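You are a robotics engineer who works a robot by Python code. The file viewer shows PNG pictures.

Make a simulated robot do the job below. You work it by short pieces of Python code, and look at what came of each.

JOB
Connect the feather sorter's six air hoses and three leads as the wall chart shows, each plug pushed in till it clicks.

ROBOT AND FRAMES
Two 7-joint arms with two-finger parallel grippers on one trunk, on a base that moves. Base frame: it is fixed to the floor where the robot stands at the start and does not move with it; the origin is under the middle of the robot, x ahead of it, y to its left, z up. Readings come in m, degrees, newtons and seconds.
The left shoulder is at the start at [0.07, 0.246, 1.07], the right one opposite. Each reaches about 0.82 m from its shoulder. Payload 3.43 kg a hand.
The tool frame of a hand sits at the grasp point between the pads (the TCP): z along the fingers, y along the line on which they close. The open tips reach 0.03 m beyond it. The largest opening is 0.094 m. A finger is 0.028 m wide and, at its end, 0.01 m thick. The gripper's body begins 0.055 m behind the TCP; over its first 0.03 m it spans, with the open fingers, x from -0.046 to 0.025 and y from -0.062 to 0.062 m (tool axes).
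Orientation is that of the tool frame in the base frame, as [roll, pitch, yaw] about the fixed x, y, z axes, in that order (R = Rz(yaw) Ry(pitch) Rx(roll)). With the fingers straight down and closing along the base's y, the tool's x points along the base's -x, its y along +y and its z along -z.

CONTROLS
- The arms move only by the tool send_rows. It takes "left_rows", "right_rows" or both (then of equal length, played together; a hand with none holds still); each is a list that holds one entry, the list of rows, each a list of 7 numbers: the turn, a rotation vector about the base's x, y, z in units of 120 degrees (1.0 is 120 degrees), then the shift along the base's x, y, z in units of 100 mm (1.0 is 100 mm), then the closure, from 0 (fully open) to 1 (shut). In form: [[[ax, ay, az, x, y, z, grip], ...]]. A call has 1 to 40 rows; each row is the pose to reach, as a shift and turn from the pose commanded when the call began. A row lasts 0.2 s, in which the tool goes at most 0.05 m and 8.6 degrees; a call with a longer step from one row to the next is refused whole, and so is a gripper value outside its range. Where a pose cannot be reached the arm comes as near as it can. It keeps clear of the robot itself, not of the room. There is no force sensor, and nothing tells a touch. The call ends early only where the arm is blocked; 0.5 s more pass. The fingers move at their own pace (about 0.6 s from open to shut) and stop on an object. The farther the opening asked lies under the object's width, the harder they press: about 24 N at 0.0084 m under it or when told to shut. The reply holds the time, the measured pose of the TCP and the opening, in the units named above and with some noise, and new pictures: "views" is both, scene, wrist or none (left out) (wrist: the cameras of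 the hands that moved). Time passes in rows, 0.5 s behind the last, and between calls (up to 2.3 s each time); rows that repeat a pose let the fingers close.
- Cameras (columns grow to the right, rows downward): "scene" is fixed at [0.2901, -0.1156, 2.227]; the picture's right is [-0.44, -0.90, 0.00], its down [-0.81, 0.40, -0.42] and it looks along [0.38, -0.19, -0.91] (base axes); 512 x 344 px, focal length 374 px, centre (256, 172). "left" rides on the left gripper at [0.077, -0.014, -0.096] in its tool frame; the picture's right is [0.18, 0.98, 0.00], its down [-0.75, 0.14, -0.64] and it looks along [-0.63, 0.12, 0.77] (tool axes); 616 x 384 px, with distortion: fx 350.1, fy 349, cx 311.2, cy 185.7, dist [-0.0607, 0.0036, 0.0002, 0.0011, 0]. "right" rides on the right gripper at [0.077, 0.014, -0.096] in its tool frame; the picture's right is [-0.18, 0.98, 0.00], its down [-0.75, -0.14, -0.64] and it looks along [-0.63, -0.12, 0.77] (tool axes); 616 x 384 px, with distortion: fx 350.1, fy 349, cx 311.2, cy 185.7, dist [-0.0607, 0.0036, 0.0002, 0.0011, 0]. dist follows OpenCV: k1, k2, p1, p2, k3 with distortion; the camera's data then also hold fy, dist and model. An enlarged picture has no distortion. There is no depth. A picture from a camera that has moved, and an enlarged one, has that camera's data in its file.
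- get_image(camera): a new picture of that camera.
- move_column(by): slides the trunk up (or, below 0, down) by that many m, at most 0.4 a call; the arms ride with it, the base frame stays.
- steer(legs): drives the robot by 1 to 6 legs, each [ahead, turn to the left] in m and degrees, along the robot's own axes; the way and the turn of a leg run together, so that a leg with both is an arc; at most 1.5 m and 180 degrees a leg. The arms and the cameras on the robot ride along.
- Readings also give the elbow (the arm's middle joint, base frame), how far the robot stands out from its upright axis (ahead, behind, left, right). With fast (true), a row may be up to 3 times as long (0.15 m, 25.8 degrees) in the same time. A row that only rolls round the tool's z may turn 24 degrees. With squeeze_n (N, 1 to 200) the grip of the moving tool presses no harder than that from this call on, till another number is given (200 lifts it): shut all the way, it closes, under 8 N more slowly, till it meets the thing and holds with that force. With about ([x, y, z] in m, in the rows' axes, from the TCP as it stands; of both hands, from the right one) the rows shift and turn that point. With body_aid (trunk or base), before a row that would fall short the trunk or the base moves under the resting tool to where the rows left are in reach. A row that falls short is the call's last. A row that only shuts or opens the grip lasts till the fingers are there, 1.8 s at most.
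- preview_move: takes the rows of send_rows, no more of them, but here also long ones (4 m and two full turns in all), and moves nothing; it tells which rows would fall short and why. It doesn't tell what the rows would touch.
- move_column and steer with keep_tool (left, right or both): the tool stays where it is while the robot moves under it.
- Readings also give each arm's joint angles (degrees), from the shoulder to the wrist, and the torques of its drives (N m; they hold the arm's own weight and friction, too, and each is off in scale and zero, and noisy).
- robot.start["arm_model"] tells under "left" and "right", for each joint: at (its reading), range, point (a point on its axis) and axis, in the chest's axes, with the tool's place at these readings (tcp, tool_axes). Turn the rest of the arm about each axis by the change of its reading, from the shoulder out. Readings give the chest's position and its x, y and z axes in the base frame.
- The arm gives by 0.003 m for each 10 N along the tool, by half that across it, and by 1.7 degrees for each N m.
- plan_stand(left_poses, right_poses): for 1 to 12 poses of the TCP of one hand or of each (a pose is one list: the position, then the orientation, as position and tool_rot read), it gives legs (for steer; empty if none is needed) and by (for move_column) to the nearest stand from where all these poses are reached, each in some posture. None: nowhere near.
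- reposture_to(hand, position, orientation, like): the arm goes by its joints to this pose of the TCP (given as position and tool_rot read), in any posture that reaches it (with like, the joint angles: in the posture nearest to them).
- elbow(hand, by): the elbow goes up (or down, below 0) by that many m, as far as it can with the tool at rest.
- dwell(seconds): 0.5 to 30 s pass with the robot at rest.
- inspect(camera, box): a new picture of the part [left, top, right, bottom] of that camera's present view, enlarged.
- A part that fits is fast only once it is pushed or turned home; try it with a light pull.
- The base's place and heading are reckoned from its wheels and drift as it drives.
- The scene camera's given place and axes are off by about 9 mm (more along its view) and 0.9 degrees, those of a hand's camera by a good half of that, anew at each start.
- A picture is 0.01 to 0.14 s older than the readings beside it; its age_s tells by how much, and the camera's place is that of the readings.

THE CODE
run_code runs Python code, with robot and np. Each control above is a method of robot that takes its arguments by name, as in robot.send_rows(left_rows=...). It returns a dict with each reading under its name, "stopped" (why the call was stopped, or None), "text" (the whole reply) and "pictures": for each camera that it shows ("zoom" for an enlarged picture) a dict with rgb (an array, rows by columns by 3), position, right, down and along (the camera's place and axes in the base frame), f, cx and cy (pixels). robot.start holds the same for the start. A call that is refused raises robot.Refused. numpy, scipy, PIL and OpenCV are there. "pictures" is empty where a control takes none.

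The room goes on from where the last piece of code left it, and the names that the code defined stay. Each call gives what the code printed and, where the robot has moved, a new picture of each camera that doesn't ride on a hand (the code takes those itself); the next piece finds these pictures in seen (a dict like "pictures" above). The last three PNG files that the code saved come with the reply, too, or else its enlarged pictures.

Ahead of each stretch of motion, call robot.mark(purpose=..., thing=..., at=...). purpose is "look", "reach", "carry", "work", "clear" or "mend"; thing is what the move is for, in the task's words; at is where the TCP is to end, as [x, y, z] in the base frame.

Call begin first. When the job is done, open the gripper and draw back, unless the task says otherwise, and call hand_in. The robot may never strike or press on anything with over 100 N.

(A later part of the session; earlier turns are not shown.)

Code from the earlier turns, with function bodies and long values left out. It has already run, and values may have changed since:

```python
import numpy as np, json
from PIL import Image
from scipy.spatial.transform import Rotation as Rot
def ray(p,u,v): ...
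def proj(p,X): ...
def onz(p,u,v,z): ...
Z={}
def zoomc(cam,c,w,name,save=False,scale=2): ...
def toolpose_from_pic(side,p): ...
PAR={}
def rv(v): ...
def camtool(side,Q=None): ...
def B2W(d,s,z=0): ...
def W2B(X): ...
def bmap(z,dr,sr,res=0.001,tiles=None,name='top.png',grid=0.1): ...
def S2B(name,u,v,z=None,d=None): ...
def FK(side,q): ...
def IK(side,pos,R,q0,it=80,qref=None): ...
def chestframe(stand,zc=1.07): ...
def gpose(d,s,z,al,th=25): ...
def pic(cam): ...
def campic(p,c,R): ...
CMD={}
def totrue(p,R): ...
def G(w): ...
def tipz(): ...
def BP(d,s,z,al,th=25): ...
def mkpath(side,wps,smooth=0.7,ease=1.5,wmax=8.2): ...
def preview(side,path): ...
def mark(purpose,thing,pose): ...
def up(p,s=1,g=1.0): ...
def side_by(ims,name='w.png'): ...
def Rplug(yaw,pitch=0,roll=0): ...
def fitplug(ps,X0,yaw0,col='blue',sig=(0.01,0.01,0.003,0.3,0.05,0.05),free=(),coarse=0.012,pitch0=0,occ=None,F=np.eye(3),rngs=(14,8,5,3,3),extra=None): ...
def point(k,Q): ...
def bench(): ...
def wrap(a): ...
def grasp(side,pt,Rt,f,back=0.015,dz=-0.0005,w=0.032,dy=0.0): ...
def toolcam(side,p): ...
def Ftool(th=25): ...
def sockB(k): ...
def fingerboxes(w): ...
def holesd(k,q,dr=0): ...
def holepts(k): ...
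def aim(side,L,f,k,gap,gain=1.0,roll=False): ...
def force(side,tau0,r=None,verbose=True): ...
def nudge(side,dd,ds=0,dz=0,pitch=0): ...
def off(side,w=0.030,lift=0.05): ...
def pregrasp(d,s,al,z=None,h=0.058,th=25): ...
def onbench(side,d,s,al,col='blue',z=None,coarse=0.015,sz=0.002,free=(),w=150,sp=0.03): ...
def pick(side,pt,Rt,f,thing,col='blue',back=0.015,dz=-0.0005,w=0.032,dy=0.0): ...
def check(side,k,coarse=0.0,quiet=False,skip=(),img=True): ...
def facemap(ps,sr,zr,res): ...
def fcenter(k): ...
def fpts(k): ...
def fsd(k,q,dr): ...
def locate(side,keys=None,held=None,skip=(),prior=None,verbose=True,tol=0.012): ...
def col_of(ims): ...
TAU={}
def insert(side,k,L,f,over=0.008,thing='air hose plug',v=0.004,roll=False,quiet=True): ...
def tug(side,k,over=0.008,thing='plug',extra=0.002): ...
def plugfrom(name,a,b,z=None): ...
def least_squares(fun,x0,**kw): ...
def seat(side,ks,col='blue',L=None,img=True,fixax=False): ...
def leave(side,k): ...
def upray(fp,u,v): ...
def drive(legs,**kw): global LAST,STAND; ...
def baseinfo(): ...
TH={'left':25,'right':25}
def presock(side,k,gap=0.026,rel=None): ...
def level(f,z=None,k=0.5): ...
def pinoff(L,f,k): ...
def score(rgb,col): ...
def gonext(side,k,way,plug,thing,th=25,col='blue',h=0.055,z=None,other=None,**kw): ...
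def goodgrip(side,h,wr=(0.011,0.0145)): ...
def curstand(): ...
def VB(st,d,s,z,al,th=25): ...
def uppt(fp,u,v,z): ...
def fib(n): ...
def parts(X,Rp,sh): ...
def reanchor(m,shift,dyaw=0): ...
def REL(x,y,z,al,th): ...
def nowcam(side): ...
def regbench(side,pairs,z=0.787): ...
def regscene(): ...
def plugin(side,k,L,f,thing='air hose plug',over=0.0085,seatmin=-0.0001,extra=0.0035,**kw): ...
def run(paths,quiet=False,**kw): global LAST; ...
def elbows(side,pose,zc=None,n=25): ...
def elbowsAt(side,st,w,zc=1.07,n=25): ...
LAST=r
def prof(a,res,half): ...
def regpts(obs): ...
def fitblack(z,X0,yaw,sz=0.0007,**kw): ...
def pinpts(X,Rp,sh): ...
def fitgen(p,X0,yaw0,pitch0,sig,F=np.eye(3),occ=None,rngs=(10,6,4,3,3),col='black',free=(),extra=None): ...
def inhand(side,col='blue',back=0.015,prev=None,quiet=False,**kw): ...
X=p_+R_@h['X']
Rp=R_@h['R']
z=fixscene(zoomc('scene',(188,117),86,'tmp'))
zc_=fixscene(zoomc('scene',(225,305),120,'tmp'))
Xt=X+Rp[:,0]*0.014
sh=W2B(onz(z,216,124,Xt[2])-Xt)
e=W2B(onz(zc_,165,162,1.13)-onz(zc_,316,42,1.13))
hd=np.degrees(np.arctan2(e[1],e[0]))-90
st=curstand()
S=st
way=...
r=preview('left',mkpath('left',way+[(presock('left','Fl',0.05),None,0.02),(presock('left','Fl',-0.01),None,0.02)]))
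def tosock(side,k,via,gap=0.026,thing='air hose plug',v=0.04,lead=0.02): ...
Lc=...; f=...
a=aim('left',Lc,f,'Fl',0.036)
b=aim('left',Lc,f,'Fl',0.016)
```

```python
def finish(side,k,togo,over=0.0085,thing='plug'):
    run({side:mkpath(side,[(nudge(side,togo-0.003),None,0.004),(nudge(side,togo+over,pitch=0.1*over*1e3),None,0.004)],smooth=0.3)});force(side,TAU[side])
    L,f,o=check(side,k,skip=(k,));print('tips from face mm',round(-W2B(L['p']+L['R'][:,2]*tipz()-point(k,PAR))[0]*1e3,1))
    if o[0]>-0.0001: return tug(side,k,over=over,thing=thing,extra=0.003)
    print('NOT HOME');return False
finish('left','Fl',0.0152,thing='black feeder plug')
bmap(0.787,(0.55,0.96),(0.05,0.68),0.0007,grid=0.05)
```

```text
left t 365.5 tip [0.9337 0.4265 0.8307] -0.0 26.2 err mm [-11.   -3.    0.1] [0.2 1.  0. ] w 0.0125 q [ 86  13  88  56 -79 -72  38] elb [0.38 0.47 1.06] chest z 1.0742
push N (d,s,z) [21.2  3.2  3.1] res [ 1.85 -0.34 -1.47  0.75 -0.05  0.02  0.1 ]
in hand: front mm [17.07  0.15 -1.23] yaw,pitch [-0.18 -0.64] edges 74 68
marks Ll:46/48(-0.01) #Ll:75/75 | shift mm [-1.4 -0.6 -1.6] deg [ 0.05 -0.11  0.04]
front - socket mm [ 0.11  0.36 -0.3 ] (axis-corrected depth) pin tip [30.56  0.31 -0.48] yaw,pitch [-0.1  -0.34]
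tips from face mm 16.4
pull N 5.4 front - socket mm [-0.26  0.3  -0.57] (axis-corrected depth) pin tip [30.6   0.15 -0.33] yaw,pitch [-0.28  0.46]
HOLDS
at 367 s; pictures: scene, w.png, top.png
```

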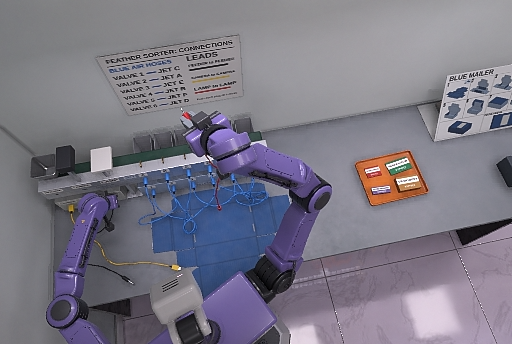

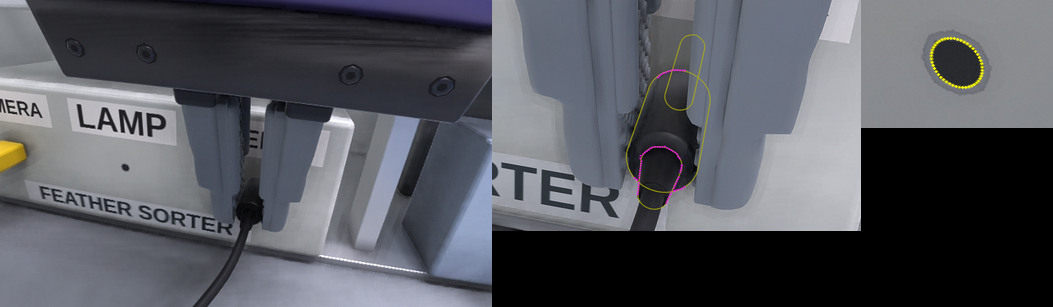

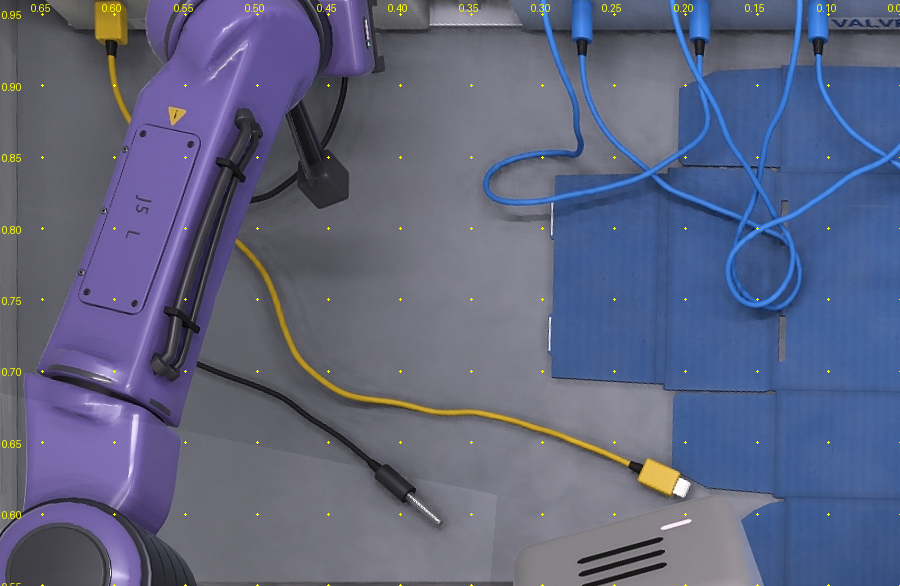

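```python
w0=leave('left','Fl');run({'left':mkpath('left',[w0,(BP(0.84,0.45,0.90,0,25),G(0.032),0.03)])})
r=robot.elbow(hand='left',by=0.19);LAST=r;print(W2B(totrue(np.array(r['left_elbow']),np.eye(3))[0]),r['left_joint angles'])
wait=BP(0.66,0.53,0.90,-20,25);preview('left',mkpath('left',[(wait,None,0.04)]));print(elbows('left',wait))
wayR=[(BP(0.765,0.25,1.39,20,52),None,0.025),(BP(0.765,0.255,1.32,20,47),None,0.02),(BP(0.785,0.345,1.21,18,38),None,0.028),(BP(0.80,0.375,1.08,10,28),None,0.03),(BP(0.82,0.37,0.96,0,25),None,0.03)]
preview('right',mkpath('right',wayR));side_by([Image.new('RGB',(8,8))])
```

```text
left t 369.8 tip [0.84 0.45 0.9 ] 0.0 25.0 err mm [-1.9 -1.8  0.4] [-0.  -0.2 -0. ] w 0.0315 q [ 96  34  86  86 -73 -79  49] elb [0.31 0.55 1.09] chest z 1.0689
[0.4612 0.4039 1.2683] [138.6, -1.1, 15.5, 85.7, 3.4, -34.2, -3.6]
7 rows: every row is in reach
(array([0.26, 0.56, 1.23]), array([153.,  51.,  17., 113., -39., -47.,  -8.]), array([0.24, 0.61, 1.07]))
28 rows: right hand would fall short: row 24, 25, 26, 27, 28 (row 24: the arm would meet the other arm; short by 0.016 m and 1.0 degrees; the last pose is in reach with the trunk moved by 0.15 m; with body_aid the robot looks for a place from which the rows are in reach)
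at 372 s; pictures: scene, w.png
```

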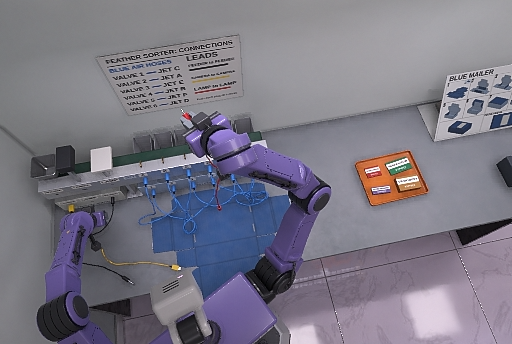

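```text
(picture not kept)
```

```python
wait=BP(0.64,0.52,0.88,15,25);mark('clear','room for the red lead',wait);r=preview('left',mkpath('left',[(wait,None,0.04)]))
if 'every row is in reach' in r:
    run({'left':mkpath('left',[(wait,None,0.04)])})
    r=preview('right',mkpath('right',wayR))
    if 'every row is in reach' in r:
        mark('carry','red lamp lead to the upper LAMP socket',presock('right','Lu'));run({'right':mkpath('right',wayR)})
        drive([[0.04,0]]);Lc,f,o=tosock('right','Lu',[],gap=0.036,thing='red lamp plug',v=0.02,lead=0.008)
```

```text
7 rows: every row is in reach
left t 373.8 tip [0.64 0.52 0.88] 15.0 25.0 err mm [-3.  -2.1  1.4] [ 0.2 -0.2  0.1] w 0.0315 q [162   9  -2 127  -4 -12  -9] elb [0.22 0.4  1.34] chest z 1.0713
28 rows: every row is in reach
right t 379.9 tip [0.82 0.37 0.96] 0.0 25.0 err mm [-2.8  0.7  0.4] [ 0.2 -0.2  0.5] w 0.013 q [120  -4  65  68 -48 -95 121] elb [0.58 0.03 1.2 ] chest z 1.0709
base [0.346 0.085 1.072] heading 26.7 stands out [0.605, 0.272, 0.348, 0.309]
left [0.6744 0.5372 0.88  ] 14.9 25.0 [-3.  -2.9  1. ]
right [0.8543 0.387  0.96  ] -0.1 25.0 [-2.2  0.4  1.8]
5 rows: every row is in reach
right t 382.7 tip [0.8862 0.386  0.9455] 0.0 25.0 err mm [-2.   2.2  0.8] [ 0.2 -0.2  0.5] w 0.013 q [117  -4  63  63 -50 -92 116] elb [0.62 0.06 1.19] chest z 1.0702
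in hand: front mm [17.56 -0.27 -1.34] yaw,pitch [0.07 0.22] edges 87 87
marks Lu:39/41(-0.02) Cu:56/56(+0.00) #1:54/54 #2:44/46 #A:29/29 #B:33/33 #Fl:90/90 #Ll:90/90 #Cu:47/47 #J:22/22 | shift mm [-2.5  1.7  0.6] deg [-0.15 -0.18 -0.17]
front - socket mm [-37.51   4.48   1.3 ]  pin tip [-23.51   4.56   1.4 ] yaw,pitch [0.34 0.42]
at 383 s; pictures: scene, w.png
```

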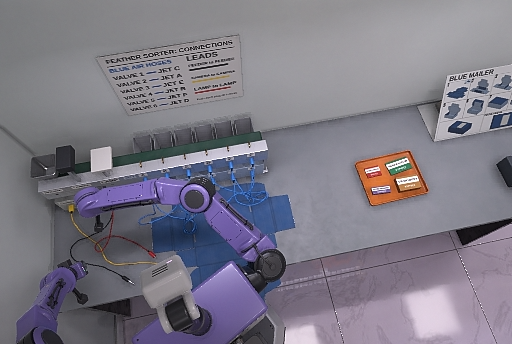

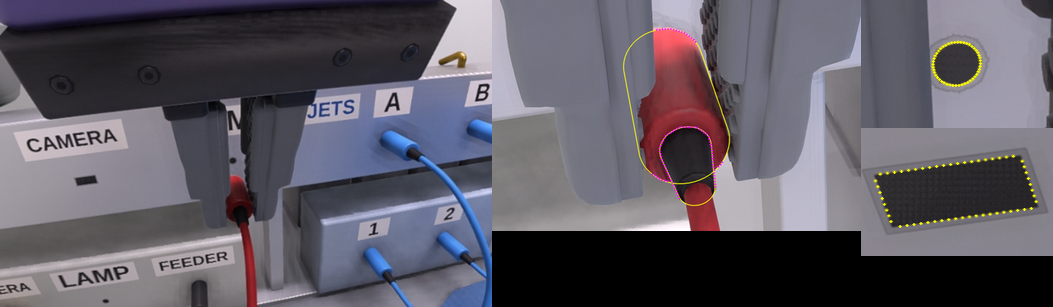

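```python
def enter(side,k,L,f,thing,depth=0.005,roll=False):
    TAU[side]=np.array(LAST[side+'_joint torques']);pin=f['sh']['pin'];mark('work',f'{thing} into socket {k}',aim(side,L,f,k,0))
    a=aim(side,L,f,k,pin+0.005,roll=roll);b=aim(side,L,f,k,pin-depth,roll=roll)
    run({side:mkpath(side,[(a,None,0.007),(b,None,0.003)],smooth=0.3)});F=force(side,TAU[side])
    L,f,o=check(side,k,skip=(k,),img=False);return o,F,o[0]>-(pin-depth*0.5)
fm=dict(f,X=f['X']+Ftool(25)@np.array([-0.0006,0.0001,0.0004]))
o,F,ok=enter('right','Lu',Lc,fm,'red lamp plug')
if ok: finish('right','Lu',-o[0],thing='red lamp plug')
bmap(0.787,(0.55,0.96),(0.05,0.68),0.0007,grid=0.05)
```

```text
right t 384.4 tip [0.9153 0.3815 0.9439] -0.3 24.6 err mm [-3.7  1.2  2.3] [0.3 0.2 0.9] w 0.013 q [115  -4  62  58 -50 -92 111] elb [0.63 0.05 1.18] chest z 1.0702
push N (d,s,z) [2.8 0.6 0.3] res [ 0.59 -0.48 -0.41  0.08  0.01  0.01 -0.05]
in hand: front mm [17.34 -0.18 -0.89] yaw,pitch [0.21 0.85] edges 88 88
marks Cu:56/56(+0.00) #1:54/54 #2:54/54 #A:37/37 #Fl:90/90 #Cu:42/42 #J:32/32 | shift mm [-2.4  2.  -0.1] deg [-0.14 -0.18 -0.13]
front - socket mm [-10.54  -0.19   0.09] (axis-corrected depth) pin tip [ 3.5  -0.07  0.17] yaw,pitch [0.49 0.35]
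right t 386.0 tip [0.9344 0.3815 0.9439] -0.3 25.4 err mm [-11.1   2.1   0.9] [0.3 1.1 0.6] w 0.013 q [113  -5  63  54 -51 -93 109] elb [0.63 0.06 1.16] chest z 1.0698
push N (d,s,z) [18.1  5.5  1.9] res [ 0.87  0.01 -0.52  0.36  0.01  0.03 -0.12]
in hand: front mm [17.11 -0.21 -0.79] yaw,pitch [0.02 0.82] edges 88 88
marks Cu:56/56(+0.01) #1:54/54 #2:44/44 #A:54/54 #Fl:67/67 #Cu:62/62 #J:61/61 | shift mm [-1.2  2.1 -0.5] deg [-0.01 -0.29 -0.08]
front - socket mm [0.43 0.09 0.1 ] (axis-corrected depth) pin tip [14.45  0.15  0.16] yaw,pitch [0.24 0.25]
tips from face mm 16.6
pull N 1.2 front - socket mm [0.33 0.1  0.07] (axis-corrected depth) pin tip [14.4   0.07  0.29] yaw,pitch [-0.12  0.9 ]
HOLDS
at 387 s; pictures: scene, w.png, top.png
```

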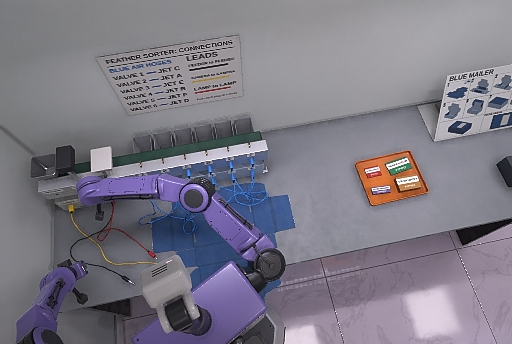

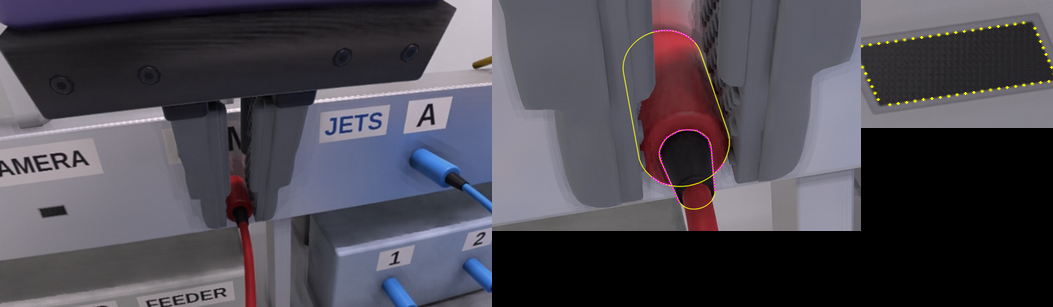

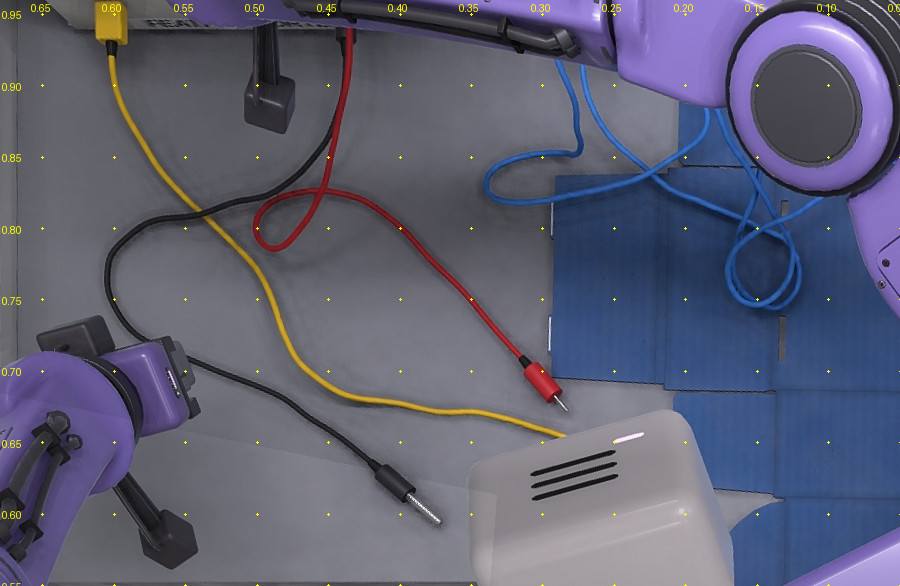

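```python
if tug('right','Lu',over=0,extra=0.002,thing='red lamp plug'):
    o_,a=off('right');rest=REL(0.36,-0.33,1.08,0,25);way=[(BP(0.79,0.25,1.05,10,25),G(0.04),0.04),(rest,None,0.045)]
    r=preview('right',mkpath('right',[(a,G(0.03),0.025)]+way))
    if 'every row is in reach' in r:
        w0=leave('right','Lu');run({'right':mkpath('right',[w0]+way)})
        res=gonext('left',None,[(BP(0.72,0.41,0.91,-60,25),G(0.032),0.04)],(0.692,0.299,-140),'free plug of the red lead',col='red',sz=0.003,sp=0.1)
```

```text
pull N 3.8 front - socket mm [0.29 0.04 0.04] (axis-corrected depth) pin tip [14.41  0.05  0.29] yaw,pitch [0.03 1.03]
HOLDS
15 rows: every row is in reach
right t 392.0 tip [ 0.8171 -0.0467  1.08  ] 26.7 25.0 err mm [-0.4  1.4  4.4] [ 0.3 -0.2  0.7] w 0.0399 q [ 158   91   69  134  -25 -134   94] elb [ 0.57 -0.36  1.09] chest z 1.0693
23 rows: every row is in reach
left t 396.5 tip [0.7113 0.3152 0.8368] -140.0 25.0 err mm [-2.3 -1.2  0.1] [-0.5  0.  -0. ] w 0.0315 q [117  16  51  90 -11 -86 -94] elb [0.39 0.5  1.18] chest z 1.0693
plug centre [0.6905 0.3    0.7844] al -140.1 pitch 1.4 edges 211 209
at 396 s; pictures: scene, w.png
```

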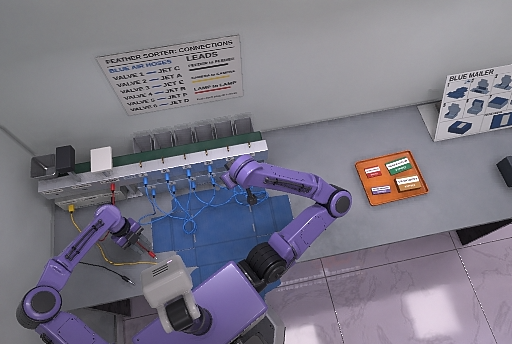

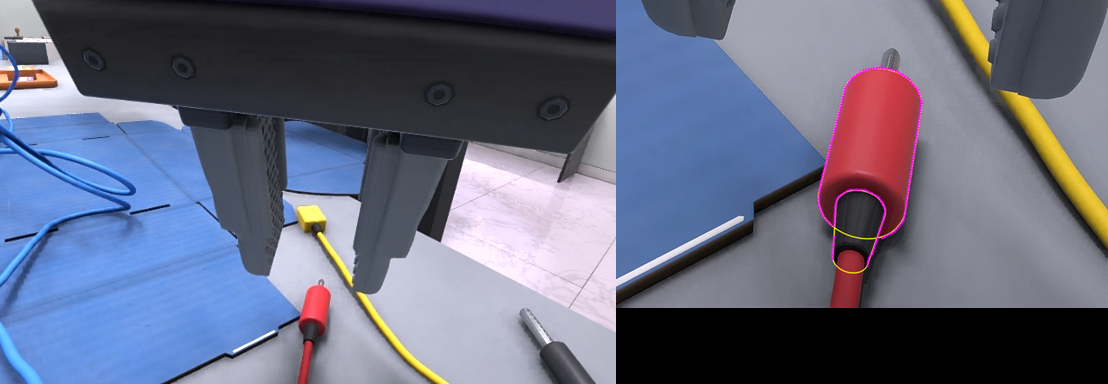

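```python
pt,Rt,f=res
def onray(side,pt,Rt,f,z):
    c=pt+Rt@camtool(side)[0];L=f['sh']['L'];m=f['X']-f['R'][:,0]*L/2;m=c+(m-c)*(z-c[2])/(m[2]-c[2]);R=Rplug(f['yaw']);return dict(f,X=m+R[:,0]*L/2,R=R)
h=pick('left',pt,Rt,onray('left',pt,Rt,f,0.7863),'free plug of the red lead',col='red',back=0.0172,dz=0.001,w=0.021,dy=-0.0015)
Image.open('w.png').save('w0.png')
if goodgrip('left',h):
    Lc,f,o=tosock('left','Ll',[(BP(0.70,0.31,0.83,-135,25),None,0.025),(BP(0.74,0.40,0.88,-65,25),None,0.04),(BP(0.81,0.50,0.865,-6,25),None,0.04)],gap=0.034,thing='red lamp plug',v=0.03,lead=0.015)
```

```text
left t 398.3 tip [0.6954 0.3055 0.7871] -140.1 25.0 err mm [-1.5 -2.5  2.4] [-0.5 -0.2  0. ] w 0.0124 q [113  15  49  93 -17 -77 -96] elb [0.39 0.5  1.16] chest z 1.0693
in hand: front mm [17.54  0.18 -2.89] yaw,pitch [0.24 0.68] edges 86 85
24 rows: every row is in reach
left t 403.3 tip [0.887  0.501  0.8329] 0.0 25.0 err mm [-0.4 -1.6  0.7] [ 0.2 -0.3 -0. ] w 0.0123 q [127   1  14  79   1 -30  -8] elb [0.4  0.44 1.22] chest z 1.0707
in hand: front mm [18.12  0.16 -3.48] yaw,pitch [-0.02  0.52] edges 86 86
marks Ll:35/38(-0.02) #Fl:41/41 #Cl:33/33 | shift mm [-0.4 -0.2 -0.1] deg [0.03 0.01 0.05]
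front - socket mm [-34.68  -3.8    0.29]  pin tip [-20.68  -3.74   0.45] yaw,pitch [0.24 0.67]
at 403 s; pictures: scene, w0.png, w.png
```

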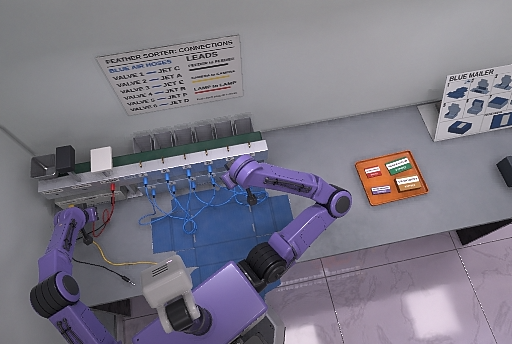

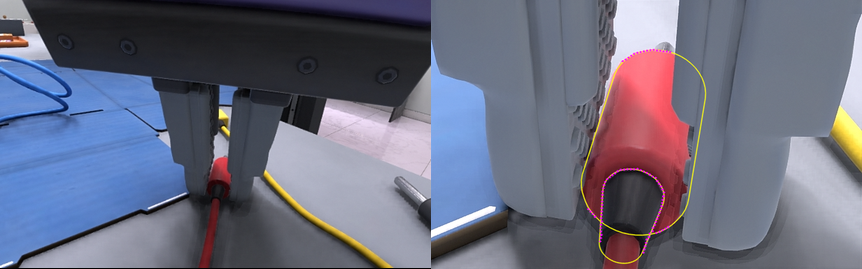

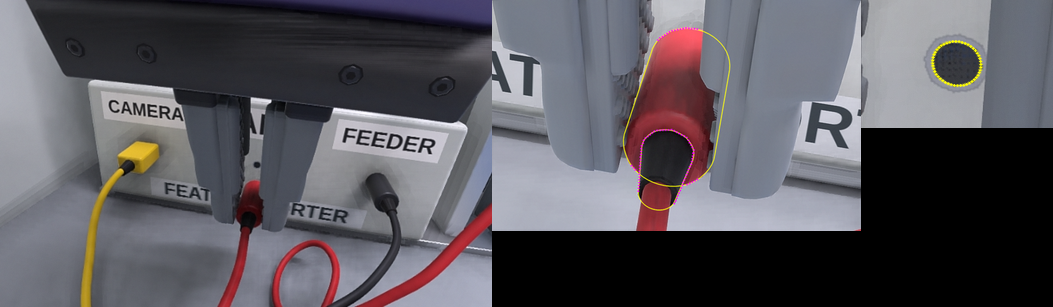

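```python
def finish(side,k,togo,over=0.0085,thing='plug',extra=0.0038):
    run({side:mkpath(side,[(nudge(side,togo-0.003),None,0.004),(nudge(side,togo+over,pitch=0.1*over*1e3),None,0.004)],smooth=0.3)});force(side,TAU[side])
    L,f,o=check(side,k,skip=(k,));print('tips from face mm',round(-W2B(L['p']+L['R'][:,2]*tipz()-point(k,PAR))[0]*1e3,1))
    if o[0]>-0.0001: return tug(side,k,over=over,thing=thing,extra=extra)
    print('NOT HOME');return False
fm=dict(f,X=f['X']+Ftool(25)@np.array([-0.0005,0,0.00035]))
o,F,ok=enter('left','Ll',Lc,fm,'red lamp plug')
if ok: finish('left','Ll',-o[0],thing='red lamp plug')
bmap(0.787,(0.55,0.96),(0.05,0.68),0.0007,grid=0.05)
```

```text
left t 405.2 tip [0.9132 0.5049 0.8324] -0.2 24.3 err mm [-2.7 -2.3  0.5] [ 0.4 -0.3  0.3] w 0.0123 q [122  -1  14  69   3 -36  -7] elb [0.42 0.43 1.2 ] chest z 1.0707
push N (d,s,z) [ 1.7 -0.5  0.8] res [-0.05 -0.4  -0.37 -0.16  0.08 -0.01  0.02]
in hand: front mm [17.84  0.15 -3.05] yaw,pitch [-0.03  1.03] edges 86 86
marks #Fl:57/57 #Cl:66/66 | shift mm [-0.5  0.2 -0.9] deg [-0.06 -0.02  0.03]
front - socket mm [-10.28  -0.15   0.22] (axis-corrected depth) pin tip [ 3.58 -0.12  0.35] yaw,pitch [0.13 0.5 ]
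left t 406.8 tip [0.932  0.5049 0.8324] -0.2 25.2 err mm [-11.1  -2.    1.9] [0.8 1.2 0.3] w 0.0123 q [119  -2  14  63   3 -40  -5] elb [0.42 0.43 1.19] chest z 1.0705
push N (d,s,z) [18.   0.9  1.6] res [ 0.65 -0.47 -0.37  0.47  0.03  0.04  0.  ]
in hand: front mm [17.84  0.15 -2.76] yaw,pitch [-0.1   1.91] edges 86 86
marks #Fl:90/90 #Cl:76/76 | shift mm [-0.2  0.1 -0.5] deg [-0.24 -0.02  0.05]
front - socket mm [0.3  0.09 0.04] (axis-corrected depth) pin tip [14.41  0.09  0.24] yaw,pitch [0.   0.83]
tips from face mm 17.4
pull N 4.9 front - socket mm [0.22 0.08 0.04] (axis-corrected depth) pin tip [14.33  0.11  0.32] yaw,pitch [0.12 1.14]
HOLDS
at 408 s; pictures: scene, w.png, top.png
```

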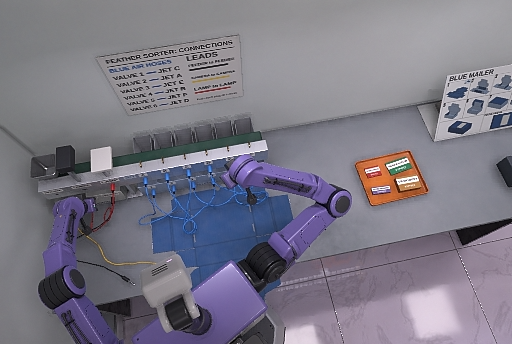

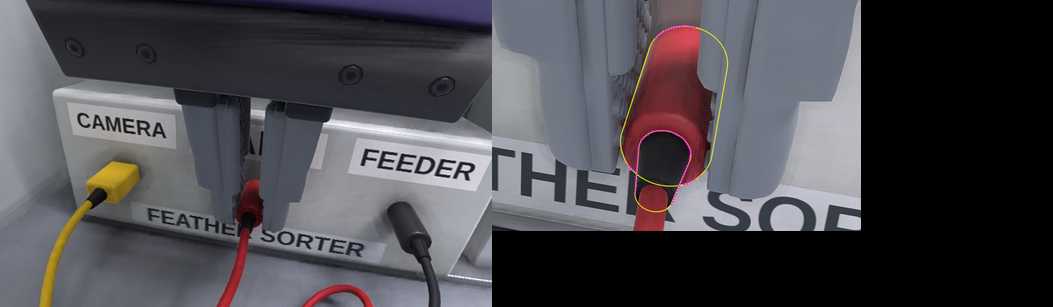

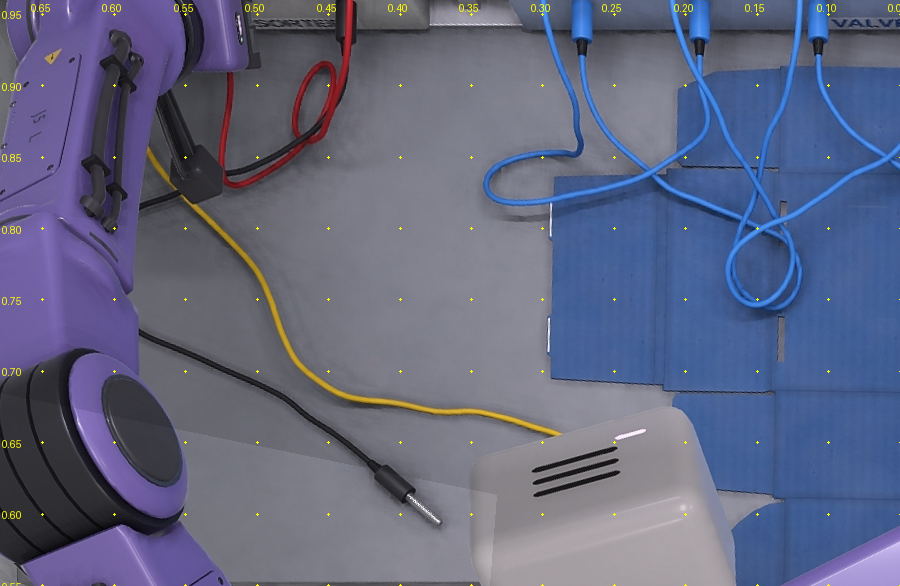

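```python
for z_ in(1.04,1.07,1.10): print(z_,'camera box',S2B('zs1',216,97,z=z_),S2B('zs1',362,68,z=z_),'hopper',S2B('zs1',198,148,z=z_),S2B('zs1',0,184,z=z_))
BF=(0.622,0.403,-132);mid=BP(0.73,0.43,0.89,-60,22);o_,a=off('left')
r=preview('left',mkpath('left',[(a,G(0.03),0.025),(mid,None,0.04),(pregrasp(*BF,th=20),None,0.04),(BP(BF[0],BF[1],0.787,BF[2],20),None,0.04)]))
print(elbows('left',pregrasp(*BF,th=20)))
def elb(side): return W2B(totrue(np.array(LAST[side+'_elbow']),np.eye(3))[0])
side_by([Image.new('RGB',(8,8))])
```

```text
1.04 camera box [0.9874 0.5416 1.04  ] [0.9885 0.493  1.04  ] hopper [0.9693 0.5471 1.04  ] [0.9692 0.6121 1.04  ]
1.07 camera box [0.9701 0.5268 1.07  ] [0.9711 0.4795 1.07  ] hopper [0.9524 0.5322 1.07  ] [0.9523 0.5955 1.07  ]
1.1 camera box [0.9528 0.512  1.1   ] [0.9538 0.466  1.1   ] hopper [0.9355 0.5173 1.1   ] [0.9355 0.5789 1.1   ]
22 rows: every row is in reach
(array([0.41, 0.58, 1.2 ]), array([128.,  39.,  41., 109., -24., -81., -93.]), array([0.38, 0.62, 1.08]))
at 408 s; pictures: scene, w.png
```

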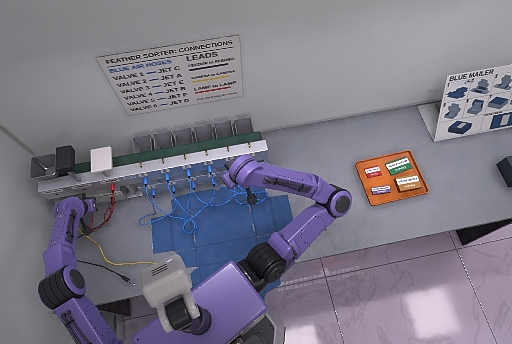

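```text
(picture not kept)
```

```python
def simpath(side,path,q0=None):
    c=np.array(LAST['chest position']);A=np.array(LAST['chest axes']).T;q=np.array(q0 if q0 is not None else LAST[side+'_joint angles'],float);out=[]
    for p,R,g in path:
        q,e=IK(side,A.T@(p-c),A.T@R,q);out.append((W2B(totrue(c+A@FK(side,q)[2][3],np.eye(3))[0]),q.copy(),e))
    return out
sv=CMD['left'];CMD['left']=[*wait,0.6];CMD['left'][:2]=BP(0.6744,0.5372,0.88,15,25)
o=simpath('left',mkpath('left',[(BP(0.72,0.41,0.91,-60,25),None,0.04),(pregrasp(0.692,0.299,-140),None,0.04)]),[162,9,-2,127,-4,-12,-9]);print('check',o[-1][0],o[-1][1].round());CMD['left']=sv
for th in(20,10):
    o=simpath('left',mkpath('left',[(a,G(0.03),0.025),(mid,None,0.04),(pregrasp(*BF,th=th),None,0.04),(BP(BF[0],BF[1],0.787,BF[2],th),None,0.04)]));print(th,[round(x[0][1],2) for x in o],o[-1][1].round())
side_by([Image.new('RGB',(8,8))])
```

```text
check [0.5092 0.5102 1.1772] [116.  16.  52.  90. -12. -87. -93.]
20 [np.float64(0.45), np.float64(0.45), np.float64(0.45), np.float64(0.46), np.float64(0.47), np.float64(0.49), np.float64(0.5), np.float64(0.51), np.float64(0.52), np.float64(0.53), np.float64(0.54), np.float64(0.55), np.float64(0.55), np.float64(0.56), np.float64(0.56), np.float64(0.56), np.float64(0.57), np.float64(0.57), np.float64(0.57), np.float64(0.57), np.float64(0.57), np.float64(0.57)] [125.  35.  36. 112. -29. -68. -96.]
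10 [np.float64(0.45), np.float64(0.45), np.float64(0.45), np.float64(0.46), np.float64(0.48), np.float64(0.49), np.float64(0.5), np.float64(0.51), np.float64(0.52), np.float64(0.53), np.float64(0.54), np.float64(0.54), np.float64(0.55), np.float64(0.55), np.float64(0.55), np.float64(0.55), np.float64(0.55), np.float64(0.55), np.float64(0.55), np.float64(0.56), np.float64(0.56), np.float64(0.56)] [132.  31.  32. 120. -41. -58. -90.]
at 408 s; pictures: w.png
```

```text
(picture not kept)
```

```python
TH['left']=20;w0=leave('left','Ll');mark('reach','free plug of the black lead',BP(BF[0],BF[1],0.787,BF[2],20))
run({'left':mkpath('left',[w0,(mid,G(0.032),0.04),(pregrasp(*BF,th=20,h=0.055),None,0.04)])});print(elb('left'))
def onbench_black(side,d,s,al):
    p=pic(side);pr,Rr=totrue(*toolpose_from_pic(side,p));pc,Rc_=totrue(*CMD[side][:2]);pt=(pr+pc)/2;Rt=rv(Rot.from_matrix(Rr@Rc_.T).as_rotvec()/2)@Rc_;ct,Rc=camtool(side);c,R=pt+Rt@ct,Rt@Rc
    a=PAR['phi'][0]+np.radians(al);u=np.array([np.cos(a),np.sin(a),0]);Xc=B2W(d,s,bench()+0.007);z=campic(zoomc(side,proj(campic(p,c,R),Xc+u*0.005),180,'pl'),c,R)
    f0=fitplug([z],Xc+u*0.0129,a,'black',sig=(0.015,0.015,0.0003,0.3,0.003,0.02),coarse=0.012,rngs=(14,8));best=None
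    for dx in(-0.003,-0.0015,0,0.0015):
        for dy in(-0.04,0,0.04):
            g=fitgen(z,f0['X']+u*dx,f0['yaw']+dy,0,(0.005,0.005,0.0008,0.1,0.01),rngs=(10,6,3))
            if best is None or g['inl']>best['inl']: best=g
    g=best;print('plug centre',W2B(g['X']-g['R'][:,0]*0.0129),np.degrees([g['yaw']-PAR['phi'][0],g['pitch']]).round(1),g['n'],g['inl']);side_by([up(p),up(g['ims'][0],1,0.55)]);return pt,Rt,g
res=onbench_black('left',*BF)
```

```text
left t 413.3 tip [0.6359 0.4185 0.8387] -132.0 20.0 err mm [-0.1 -0.7  1.2] [-0.7 -0.3  0.3] w 0.0315 q [130  37  38 110 -22 -78 -96] elb [0.28 0.56 1.21] chest z 1.0717
[0.4061 0.5684 1.2057]
plug centre [0.6211 0.4074 0.7884] [-131.2    1.1] 181 138
at 413 s; pictures: scene, w.png
```

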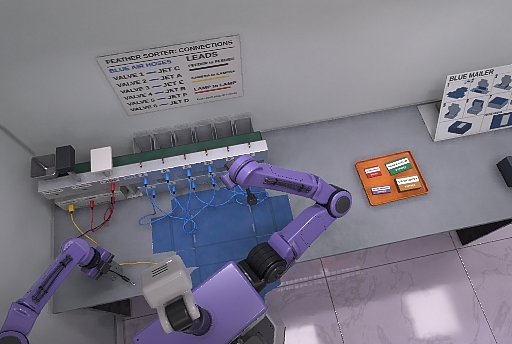

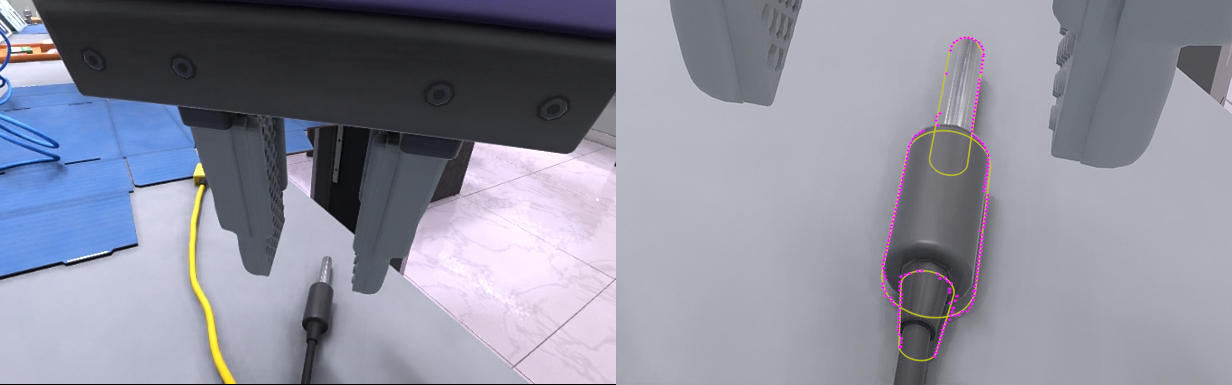

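```python
pt,Rt,g=res;ct,Rc=camtool('left');z=campic(Z['pl'],pt+Rt@ct,Rt@Rc);best=None
for zz in(0.785,0.787):
  for dx in(0.001,0.002,0.003):
    X=g['X']+g['R'][:,0]*dx;o_,d_=ray(z,*proj(z,X));X=o_+d_*(zz-o_[2])/d_[2]
    k=fitgen(z,X,g['yaw'],0,(0.003,0.003,0.001,0.05,0.01),rngs=(4,3,3));print(W2B(k['X']-k['R'][:,0]*0.0129),round(np.degrees(k['pitch']),1),k['n'],k['inl'])
    if best is None or k['inl']/k['n']>best['inl']/best['n']: best=k
side_by([up(best['ims'][0],1.3,0.55)])
```

```text
[0.6176 0.4026 0.784 ] 1.0 187 157
[0.6176 0.4026 0.7839] 1.0 187 158
[0.6176 0.4027 0.7842] 0.4 184 154
[0.6181 0.4033 0.7849] 0.7 187 161
[0.6181 0.4033 0.7848] 0.7 187 163
[0.6169 0.402  0.7847] -0.8 178 121
at 413 s; pictures: w.png
```

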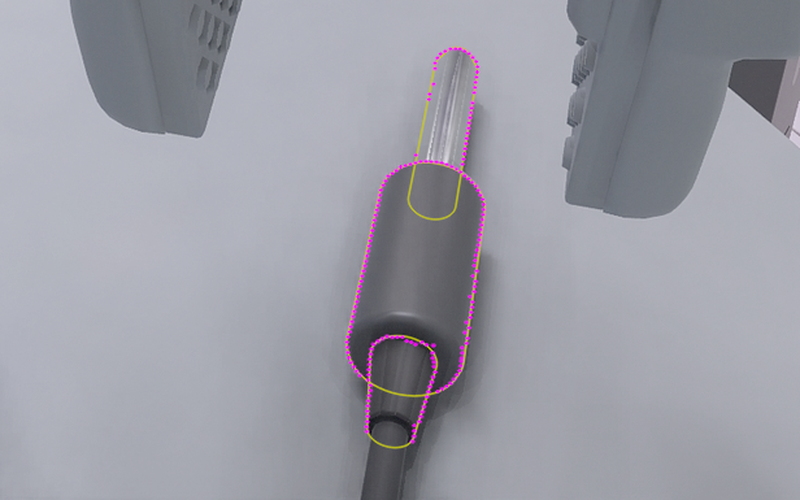

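```python
h=pick('left',pt,Rt,level(best,k=0.15),'free plug of the black lead',col='black',back=0.0175,dz=0.0002,w=0.030)
side_by([up(h['ims'][0],1,0.55)],'w0.png')
via=[(BP(0.63,0.415,0.83,-127,20),None,0.025),(BP(0.73,0.47,0.91,-60,20),None,0.04),(BP(0.815,0.565,0.95,-5,20),None,0.04)]
o=simpath('left',mkpath('left',via+[(presock('left','Fu',0.05),None,0.03),(presock('left','Fu',-0.01),None,0.03)]));mx=max(x[0][1] for x in o);print('elbow max s',mx,max(x[2] for x in o))
if goodgrip('left',h) and mx<0.595:
    Lc,f,o=tosock('left','Fu',via,gap=0.048,thing='black feeder plug',v=0.025,lead=0.012);print(elb('left'))
```

```text
left t 415.1 tip [0.6219 0.4063 0.7841] -131.8 20.0 err mm [-0.3 -1.5  2.5] [-0.5  0.1  0. ] w 0.0127 q [124  35  36 112 -29 -68 -97] elb [0.3  0.56 1.19] chest z 1.0715
in hand: front mm [15.98  0.21 -0.81] yaw,pitch [0.04 1.3 ] edges 93 81
elbow max s 0.5716667890429261 7.657157058862288e-05
23 rows: every row is in reach
left t 420.0 tip [0.8745 0.581  0.9458] 0.0 20.0 err mm [-2.2 -2.2 -0.3] [ 0.3 -0.1 -0.1] w 0.0126 q [132   9  15  65   5 -59  -5] elb [0.37 0.47 1.24] chest z 1.0716
in hand: front mm [15.63  0.1  -0.81] yaw,pitch [-0.48  0.65] edges 94 83
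marks Cu:56/56(+0.00) Fu:30/31(+0.03) #Fl:90/90 #Ll:90/90 #Cl:51/51 | shift mm [-1.3 -0.1  0.5] deg [ 0.06 -0.05 -0.01]
front - socket mm [-50.77  -4.49   0.87]  pin tip [-20.94  -4.72   1.24] yaw,pitch [-0.44  0.71]
[0.4906 0.4785 1.2382]
at 420 s; pictures: scene, w0.png, w.png
```

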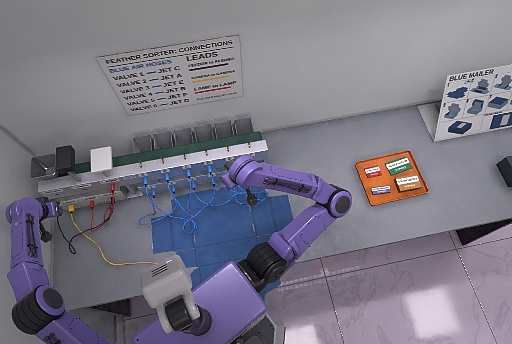

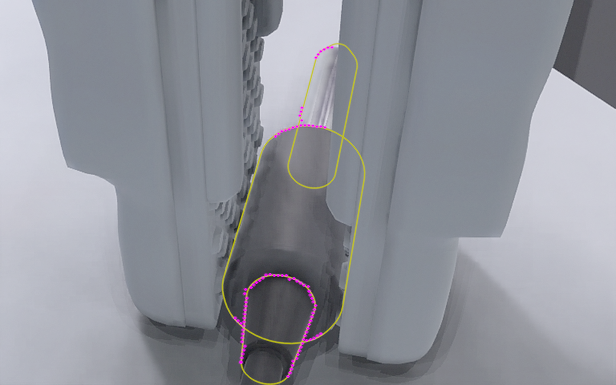

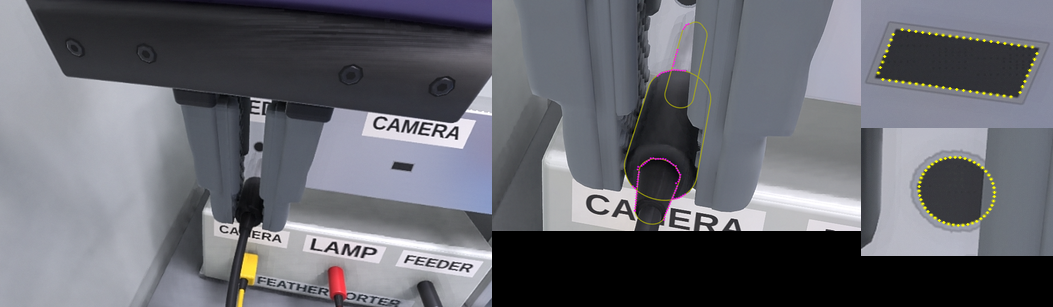

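```python
fm=dict(f,R=Ftool(20)@Rplug(0,f['pitch']))
o,F,ok=enter('left','Fu',Lc,fm,'black feeder plug',depth=0.008)
if ok: finish('left','Fu',-o[0],thing='black feeder plug')
```

```text
left t 422.0 tip [0.9035 0.5855 0.9451] -0.0 19.3 err mm [-1.2 -2.2  0.5] [ 0.4 -0.2 -0.1] w 0.0126 q [124   6  16  51   8 -66  -3] elb [0.4  0.47 1.21] chest z 1.0716
push N (d,s,z) [-0.  -0.1  0.8] res [ 1.32  0.09 -0.85  0.9   0.08  0.07  0.01]
in hand: front mm [15.32  0.12 -0.71] yaw,pitch [-0.36  0.2 ] edges 100 86
marks Cu:56/56(+0.01) #Fl:69/69 #Ll:90/90 #Cl:82/82 #Cu:39/39 | shift mm [-1.4  1.   0.5] deg [ 0.01 -0.09  0.07]
front - socket mm [-22.9    0.14  -0.27] (axis-corrected depth) pin tip [ 7.38 -0.07 -0.48] yaw,pitch [-0.39 -0.42]
left t 424.2 tip [0.9349 0.5855 0.9451] -0.0 20.1 err mm [-9.9 -2.7 -0.6] [ 0.3  1.1 -0.1] w 0.0126 q [114   3  18  34  11 -76   0] elb [0.42 0.46 1.17] chest z 1.0722
push N (d,s,z) [19.4  3.2  5. ] res [ 0.92  0.09 -0.98  0.61  0.09  0.04 -0.16]
in hand: front mm [15.51  0.22 -0.74] yaw,pitch [-0.17  0.65] edges 83 74
marks Cu:56/56(+0.00) #Cl:83/83 #Cu:57/57 | shift mm [ 0.2  0.1 -0.2] deg [-0.08 -0.    0.08]
front - socket mm [ 0.33  0.25 -0.4 ] (axis-corrected depth) pin tip [30.75  0.18 -0.6 ] yaw,pitch [-0.14 -0.39]
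tips from face mm 14.6
pull N 6.0 front - socket mm [ 0.15  0.23 -0.53] (axis-corrected depth) pin tip [30.74  0.2  -0.46] yaw,pitch [-0.07  0.14]
HOLDS
at 425 s; pictures: scene, w.png
```

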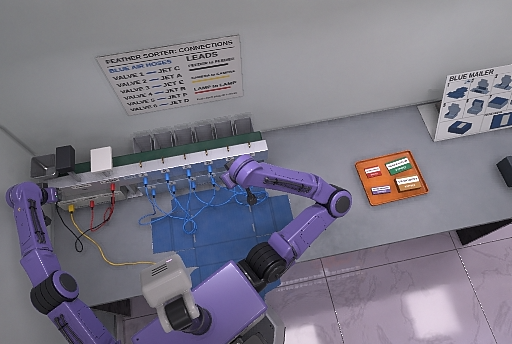

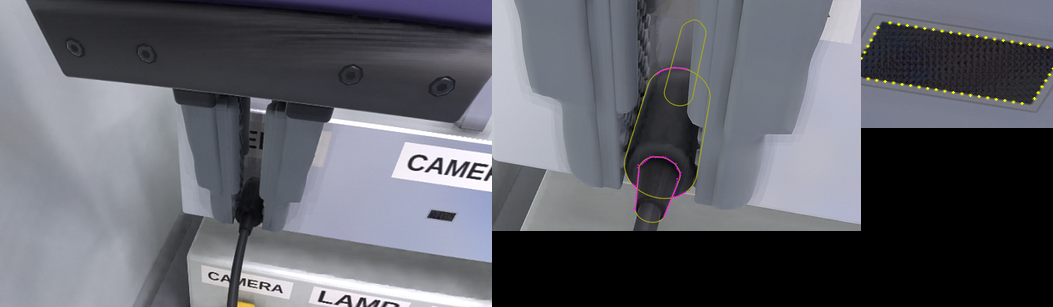

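```python
YF=(0.624,0.217,-115);o_,a=off('left')
for th in(20,25):
    way=[(BP(0.76,0.45,0.99,-45,th),G(0.036),0.04),(BP(0.68,0.29,0.90,-100,th),None,0.04)]
    path=mkpath('left',[(a,G(0.03),0.025)]+way+[(pregrasp(*YF,th=th),None,0.04),(BP(YF[0],YF[1],0.787,YF[2],th),None,0.04)]);r=preview('left',path)
    o=simpath('left',path);print(th,max(x[0][1] for x in o),o[-1][1].round())
    if 'every row is in reach' in r and max(x[0][1] for x in o)<0.595: break
else: th=None
if th: res=gonext('left','Fu',way,YF,'free plug of the yellow lead',th=th,col='yellow',z=0.786,sz=0.003,sp=0.1,w=170);print(np.degrees(res[2]['x'][5]))
```

```text
20 rows: every row is in reach
20 0.5110939218179353 [128.   9.  44. 119. -25. -41. -71.]
21 rows: every row is in reach
left t 430.5 tip [0.6328 0.2359 0.8377] -115.0 20.0 err mm [-2.1 -2.8  1.5] [-0.3 -0.  -0.1] w 0.0325 q [132  16  47 120 -20 -51 -69] elb [0.36 0.48 1.25] chest z 1.0704
plug centre [0.6247 0.22   0.7851] al -114.5 pitch 0.1 edges 239 239
-0.016256316859791096
at 430 s; pictures: scene, w.png
```

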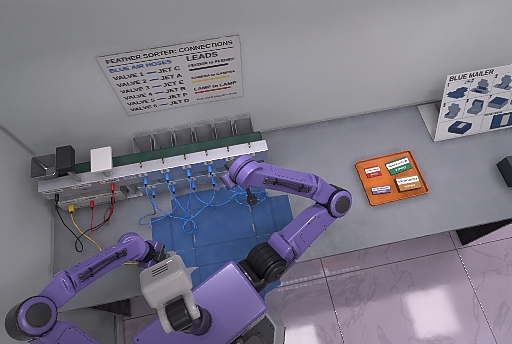

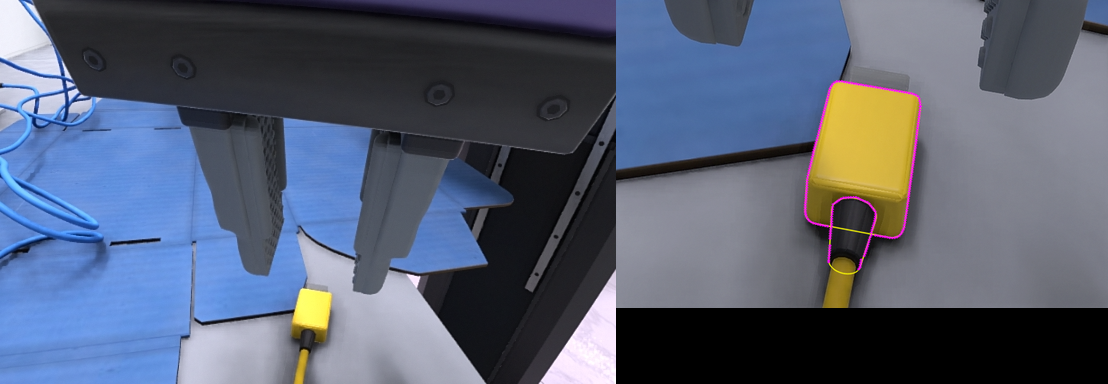

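```python
pt,Rt,f=res
h=pick('left',pt,Rt,level(f,z=0.786,k=0.15),'free plug of the yellow lead',col='yellow',back=0.018,dz=0.0012,w=0.030)
Image.open('w.png').save('w0.png')
via=[(BP(0.635,0.232,0.83,-111,20),None,0.025),(BP(0.72,0.35,0.92,-55,20),None,0.04),(BP(0.82,0.47,0.96,-5,20),None,0.04)]
o=simpath('left',mkpath('left',via+[(presock('left','Cu',0.04),None,0.03)]));mx=max(x[0][1] for x in o);print('elbow max s',mx)
if goodgrip('left',h,wr=(0.015,0.0185)) and mx<0.595:
    Lc,f,o=tosock('left','Cu',via,gap=0.030,thing='yellow camera plug',v=0.03,lead=0.015);print('roll',np.degrees(np.arcsin((Lc['R']@f['R'][:,1])[2])).round(2))
```

```text
left t 432.4 tip [0.6278 0.2255 0.7854] -114.4 20.0 err mm [-2.5 -2.   1.2] [-0.5 -0.3  0.2] w 0.0169 q [127  11  44 120 -27 -41 -70] elb [0.38 0.47 1.23] chest z 1.0703
in hand: front mm [18.41  0.13  0.07] yaw,pitch [-0.07  0.17] edges 104 104
elbow max s 0.49698485646286966
21 rows: every row is in reach
left t 436.7 tip [0.8901 0.481  0.9449] 0.0 20.0 err mm [-0.7 -2.2  0.3] [ 0.2 -0.3 -0.1] w 0.0169 q [137  -2  16  72   8 -53   2] elb [0.38 0.41 1.26] chest z 1.0704
in hand: front mm [19.01  0.22 -0.39] yaw,pitch [-0.12  0.44] edges 106 106
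marks Cu:51/51(+0.01) #Fl:90/90 #Ll:82/82 #Cl:90/90 #Lu:41/41 #Fu:40/40 | shift mm [-0.5  0.1  0.3] deg [-0.03  0.02  0.13]
front - socket mm [-29.88  -4.16  -0.19]  pin tip [-17.88  -4.17  -0.05] yaw,pitch [-0.06  0.7 ]
roll 0.65
at 437 s; pictures: scene, w0.png, w.png
```

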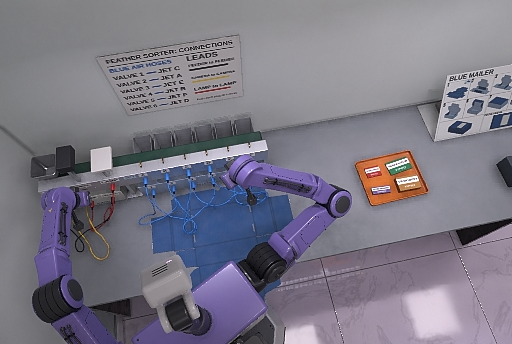

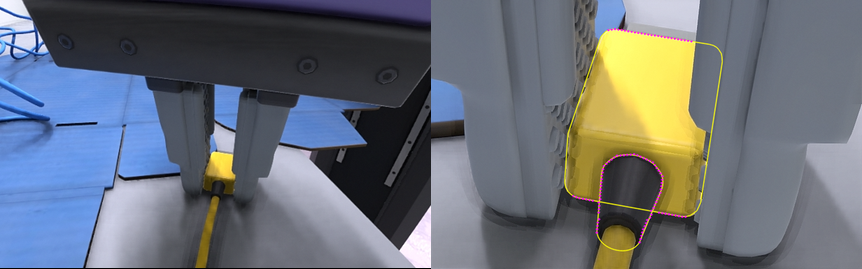

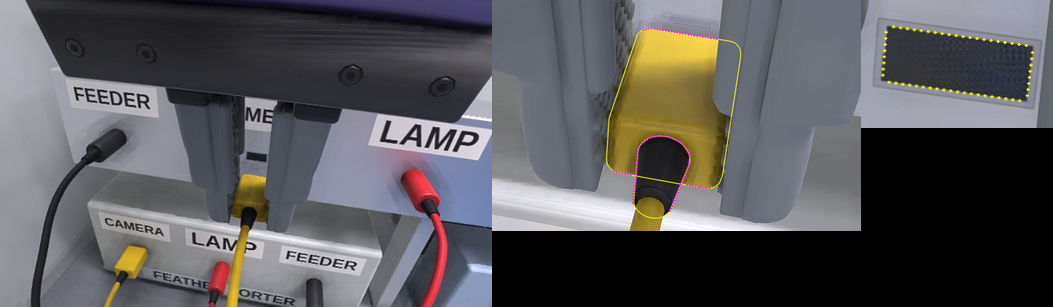

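```python
o,F,ok=enter('left','Cu',Lc,f,'yellow camera plug',depth=0.005,roll=True)
if ok: finish('left','Cu',-o[0],thing='yellow camera plug')
else: side_by([up(pic('left'))])
```

```text
left t 438.3 tip [0.913  0.4851 0.9453] 0.1 19.3 err mm [-1.3 -3.3 -1. ] [ 0.3 -0.4 -0.2] w 0.0169 q [131  -3  16  63  10 -59   3] elb [0.4  0.41 1.24] chest z 1.0703
push N (d,s,z) [-0.2 -0.7  1.8] res [-0.14 -0.75 -0.44 -0.27  0.05 -0.02  0.1 ]
in hand: front mm [18.45  0.16 -0.07] yaw,pitch [-0.11  0.19] edges 105 105
marks #Fl:90/90 #Ll:83/83 #Cl:90/90 #Lu:40/40 #Fu:32/32 | shift mm [-2.3 -0.7 -1.1] deg [ 0.03 -0.1   0.07]
front - socket mm [-9.2  -0.89  0.94]  pin tip [ 2.8  -0.91  0.91] yaw,pitch [-0.11 -0.18]
left t 440.1 tip [0.9307 0.4851 0.9453] 0.0 20.2 err mm [-9.6 -1.3  0.7] [ 0.8  1.2 -0.2] w 0.0169 q [128  -4  16  56  11 -63   5] elb [0.41 0.41 1.23] chest z 1.0718
push N (d,s,z) [19.8  1.8  5. ] res [ 0.17 -0.95 -0.33 -0.05  0.   -0.    0.07]
in hand: front mm [18.44  0.09 -0.16] yaw,pitch [-0.03  0.1 ] edges 105 105
marks #Fl:86/86 #Ll:83/83 #Cl:90/90 #Lu:61/61 #Fu:32/32 | shift mm [ 0.9 -0.2 -0.1] deg [-0.07  0.1  -0.06]
front - socket mm [ 0.53 -0.1   0.41] (axis-corrected depth) pin tip [12.19 -0.13  0.19] yaw,pitch [-0.16 -1.06]
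tips from face mm 18.2
pull N 6.7 front - socket mm [ 0.56 -0.06  0.06] (axis-corrected depth) pin tip [12.63 -0.02  0.1 ] yaw,pitch [0.16 0.19]
HOLDS
at 441 s; pictures: scene, w.png
```

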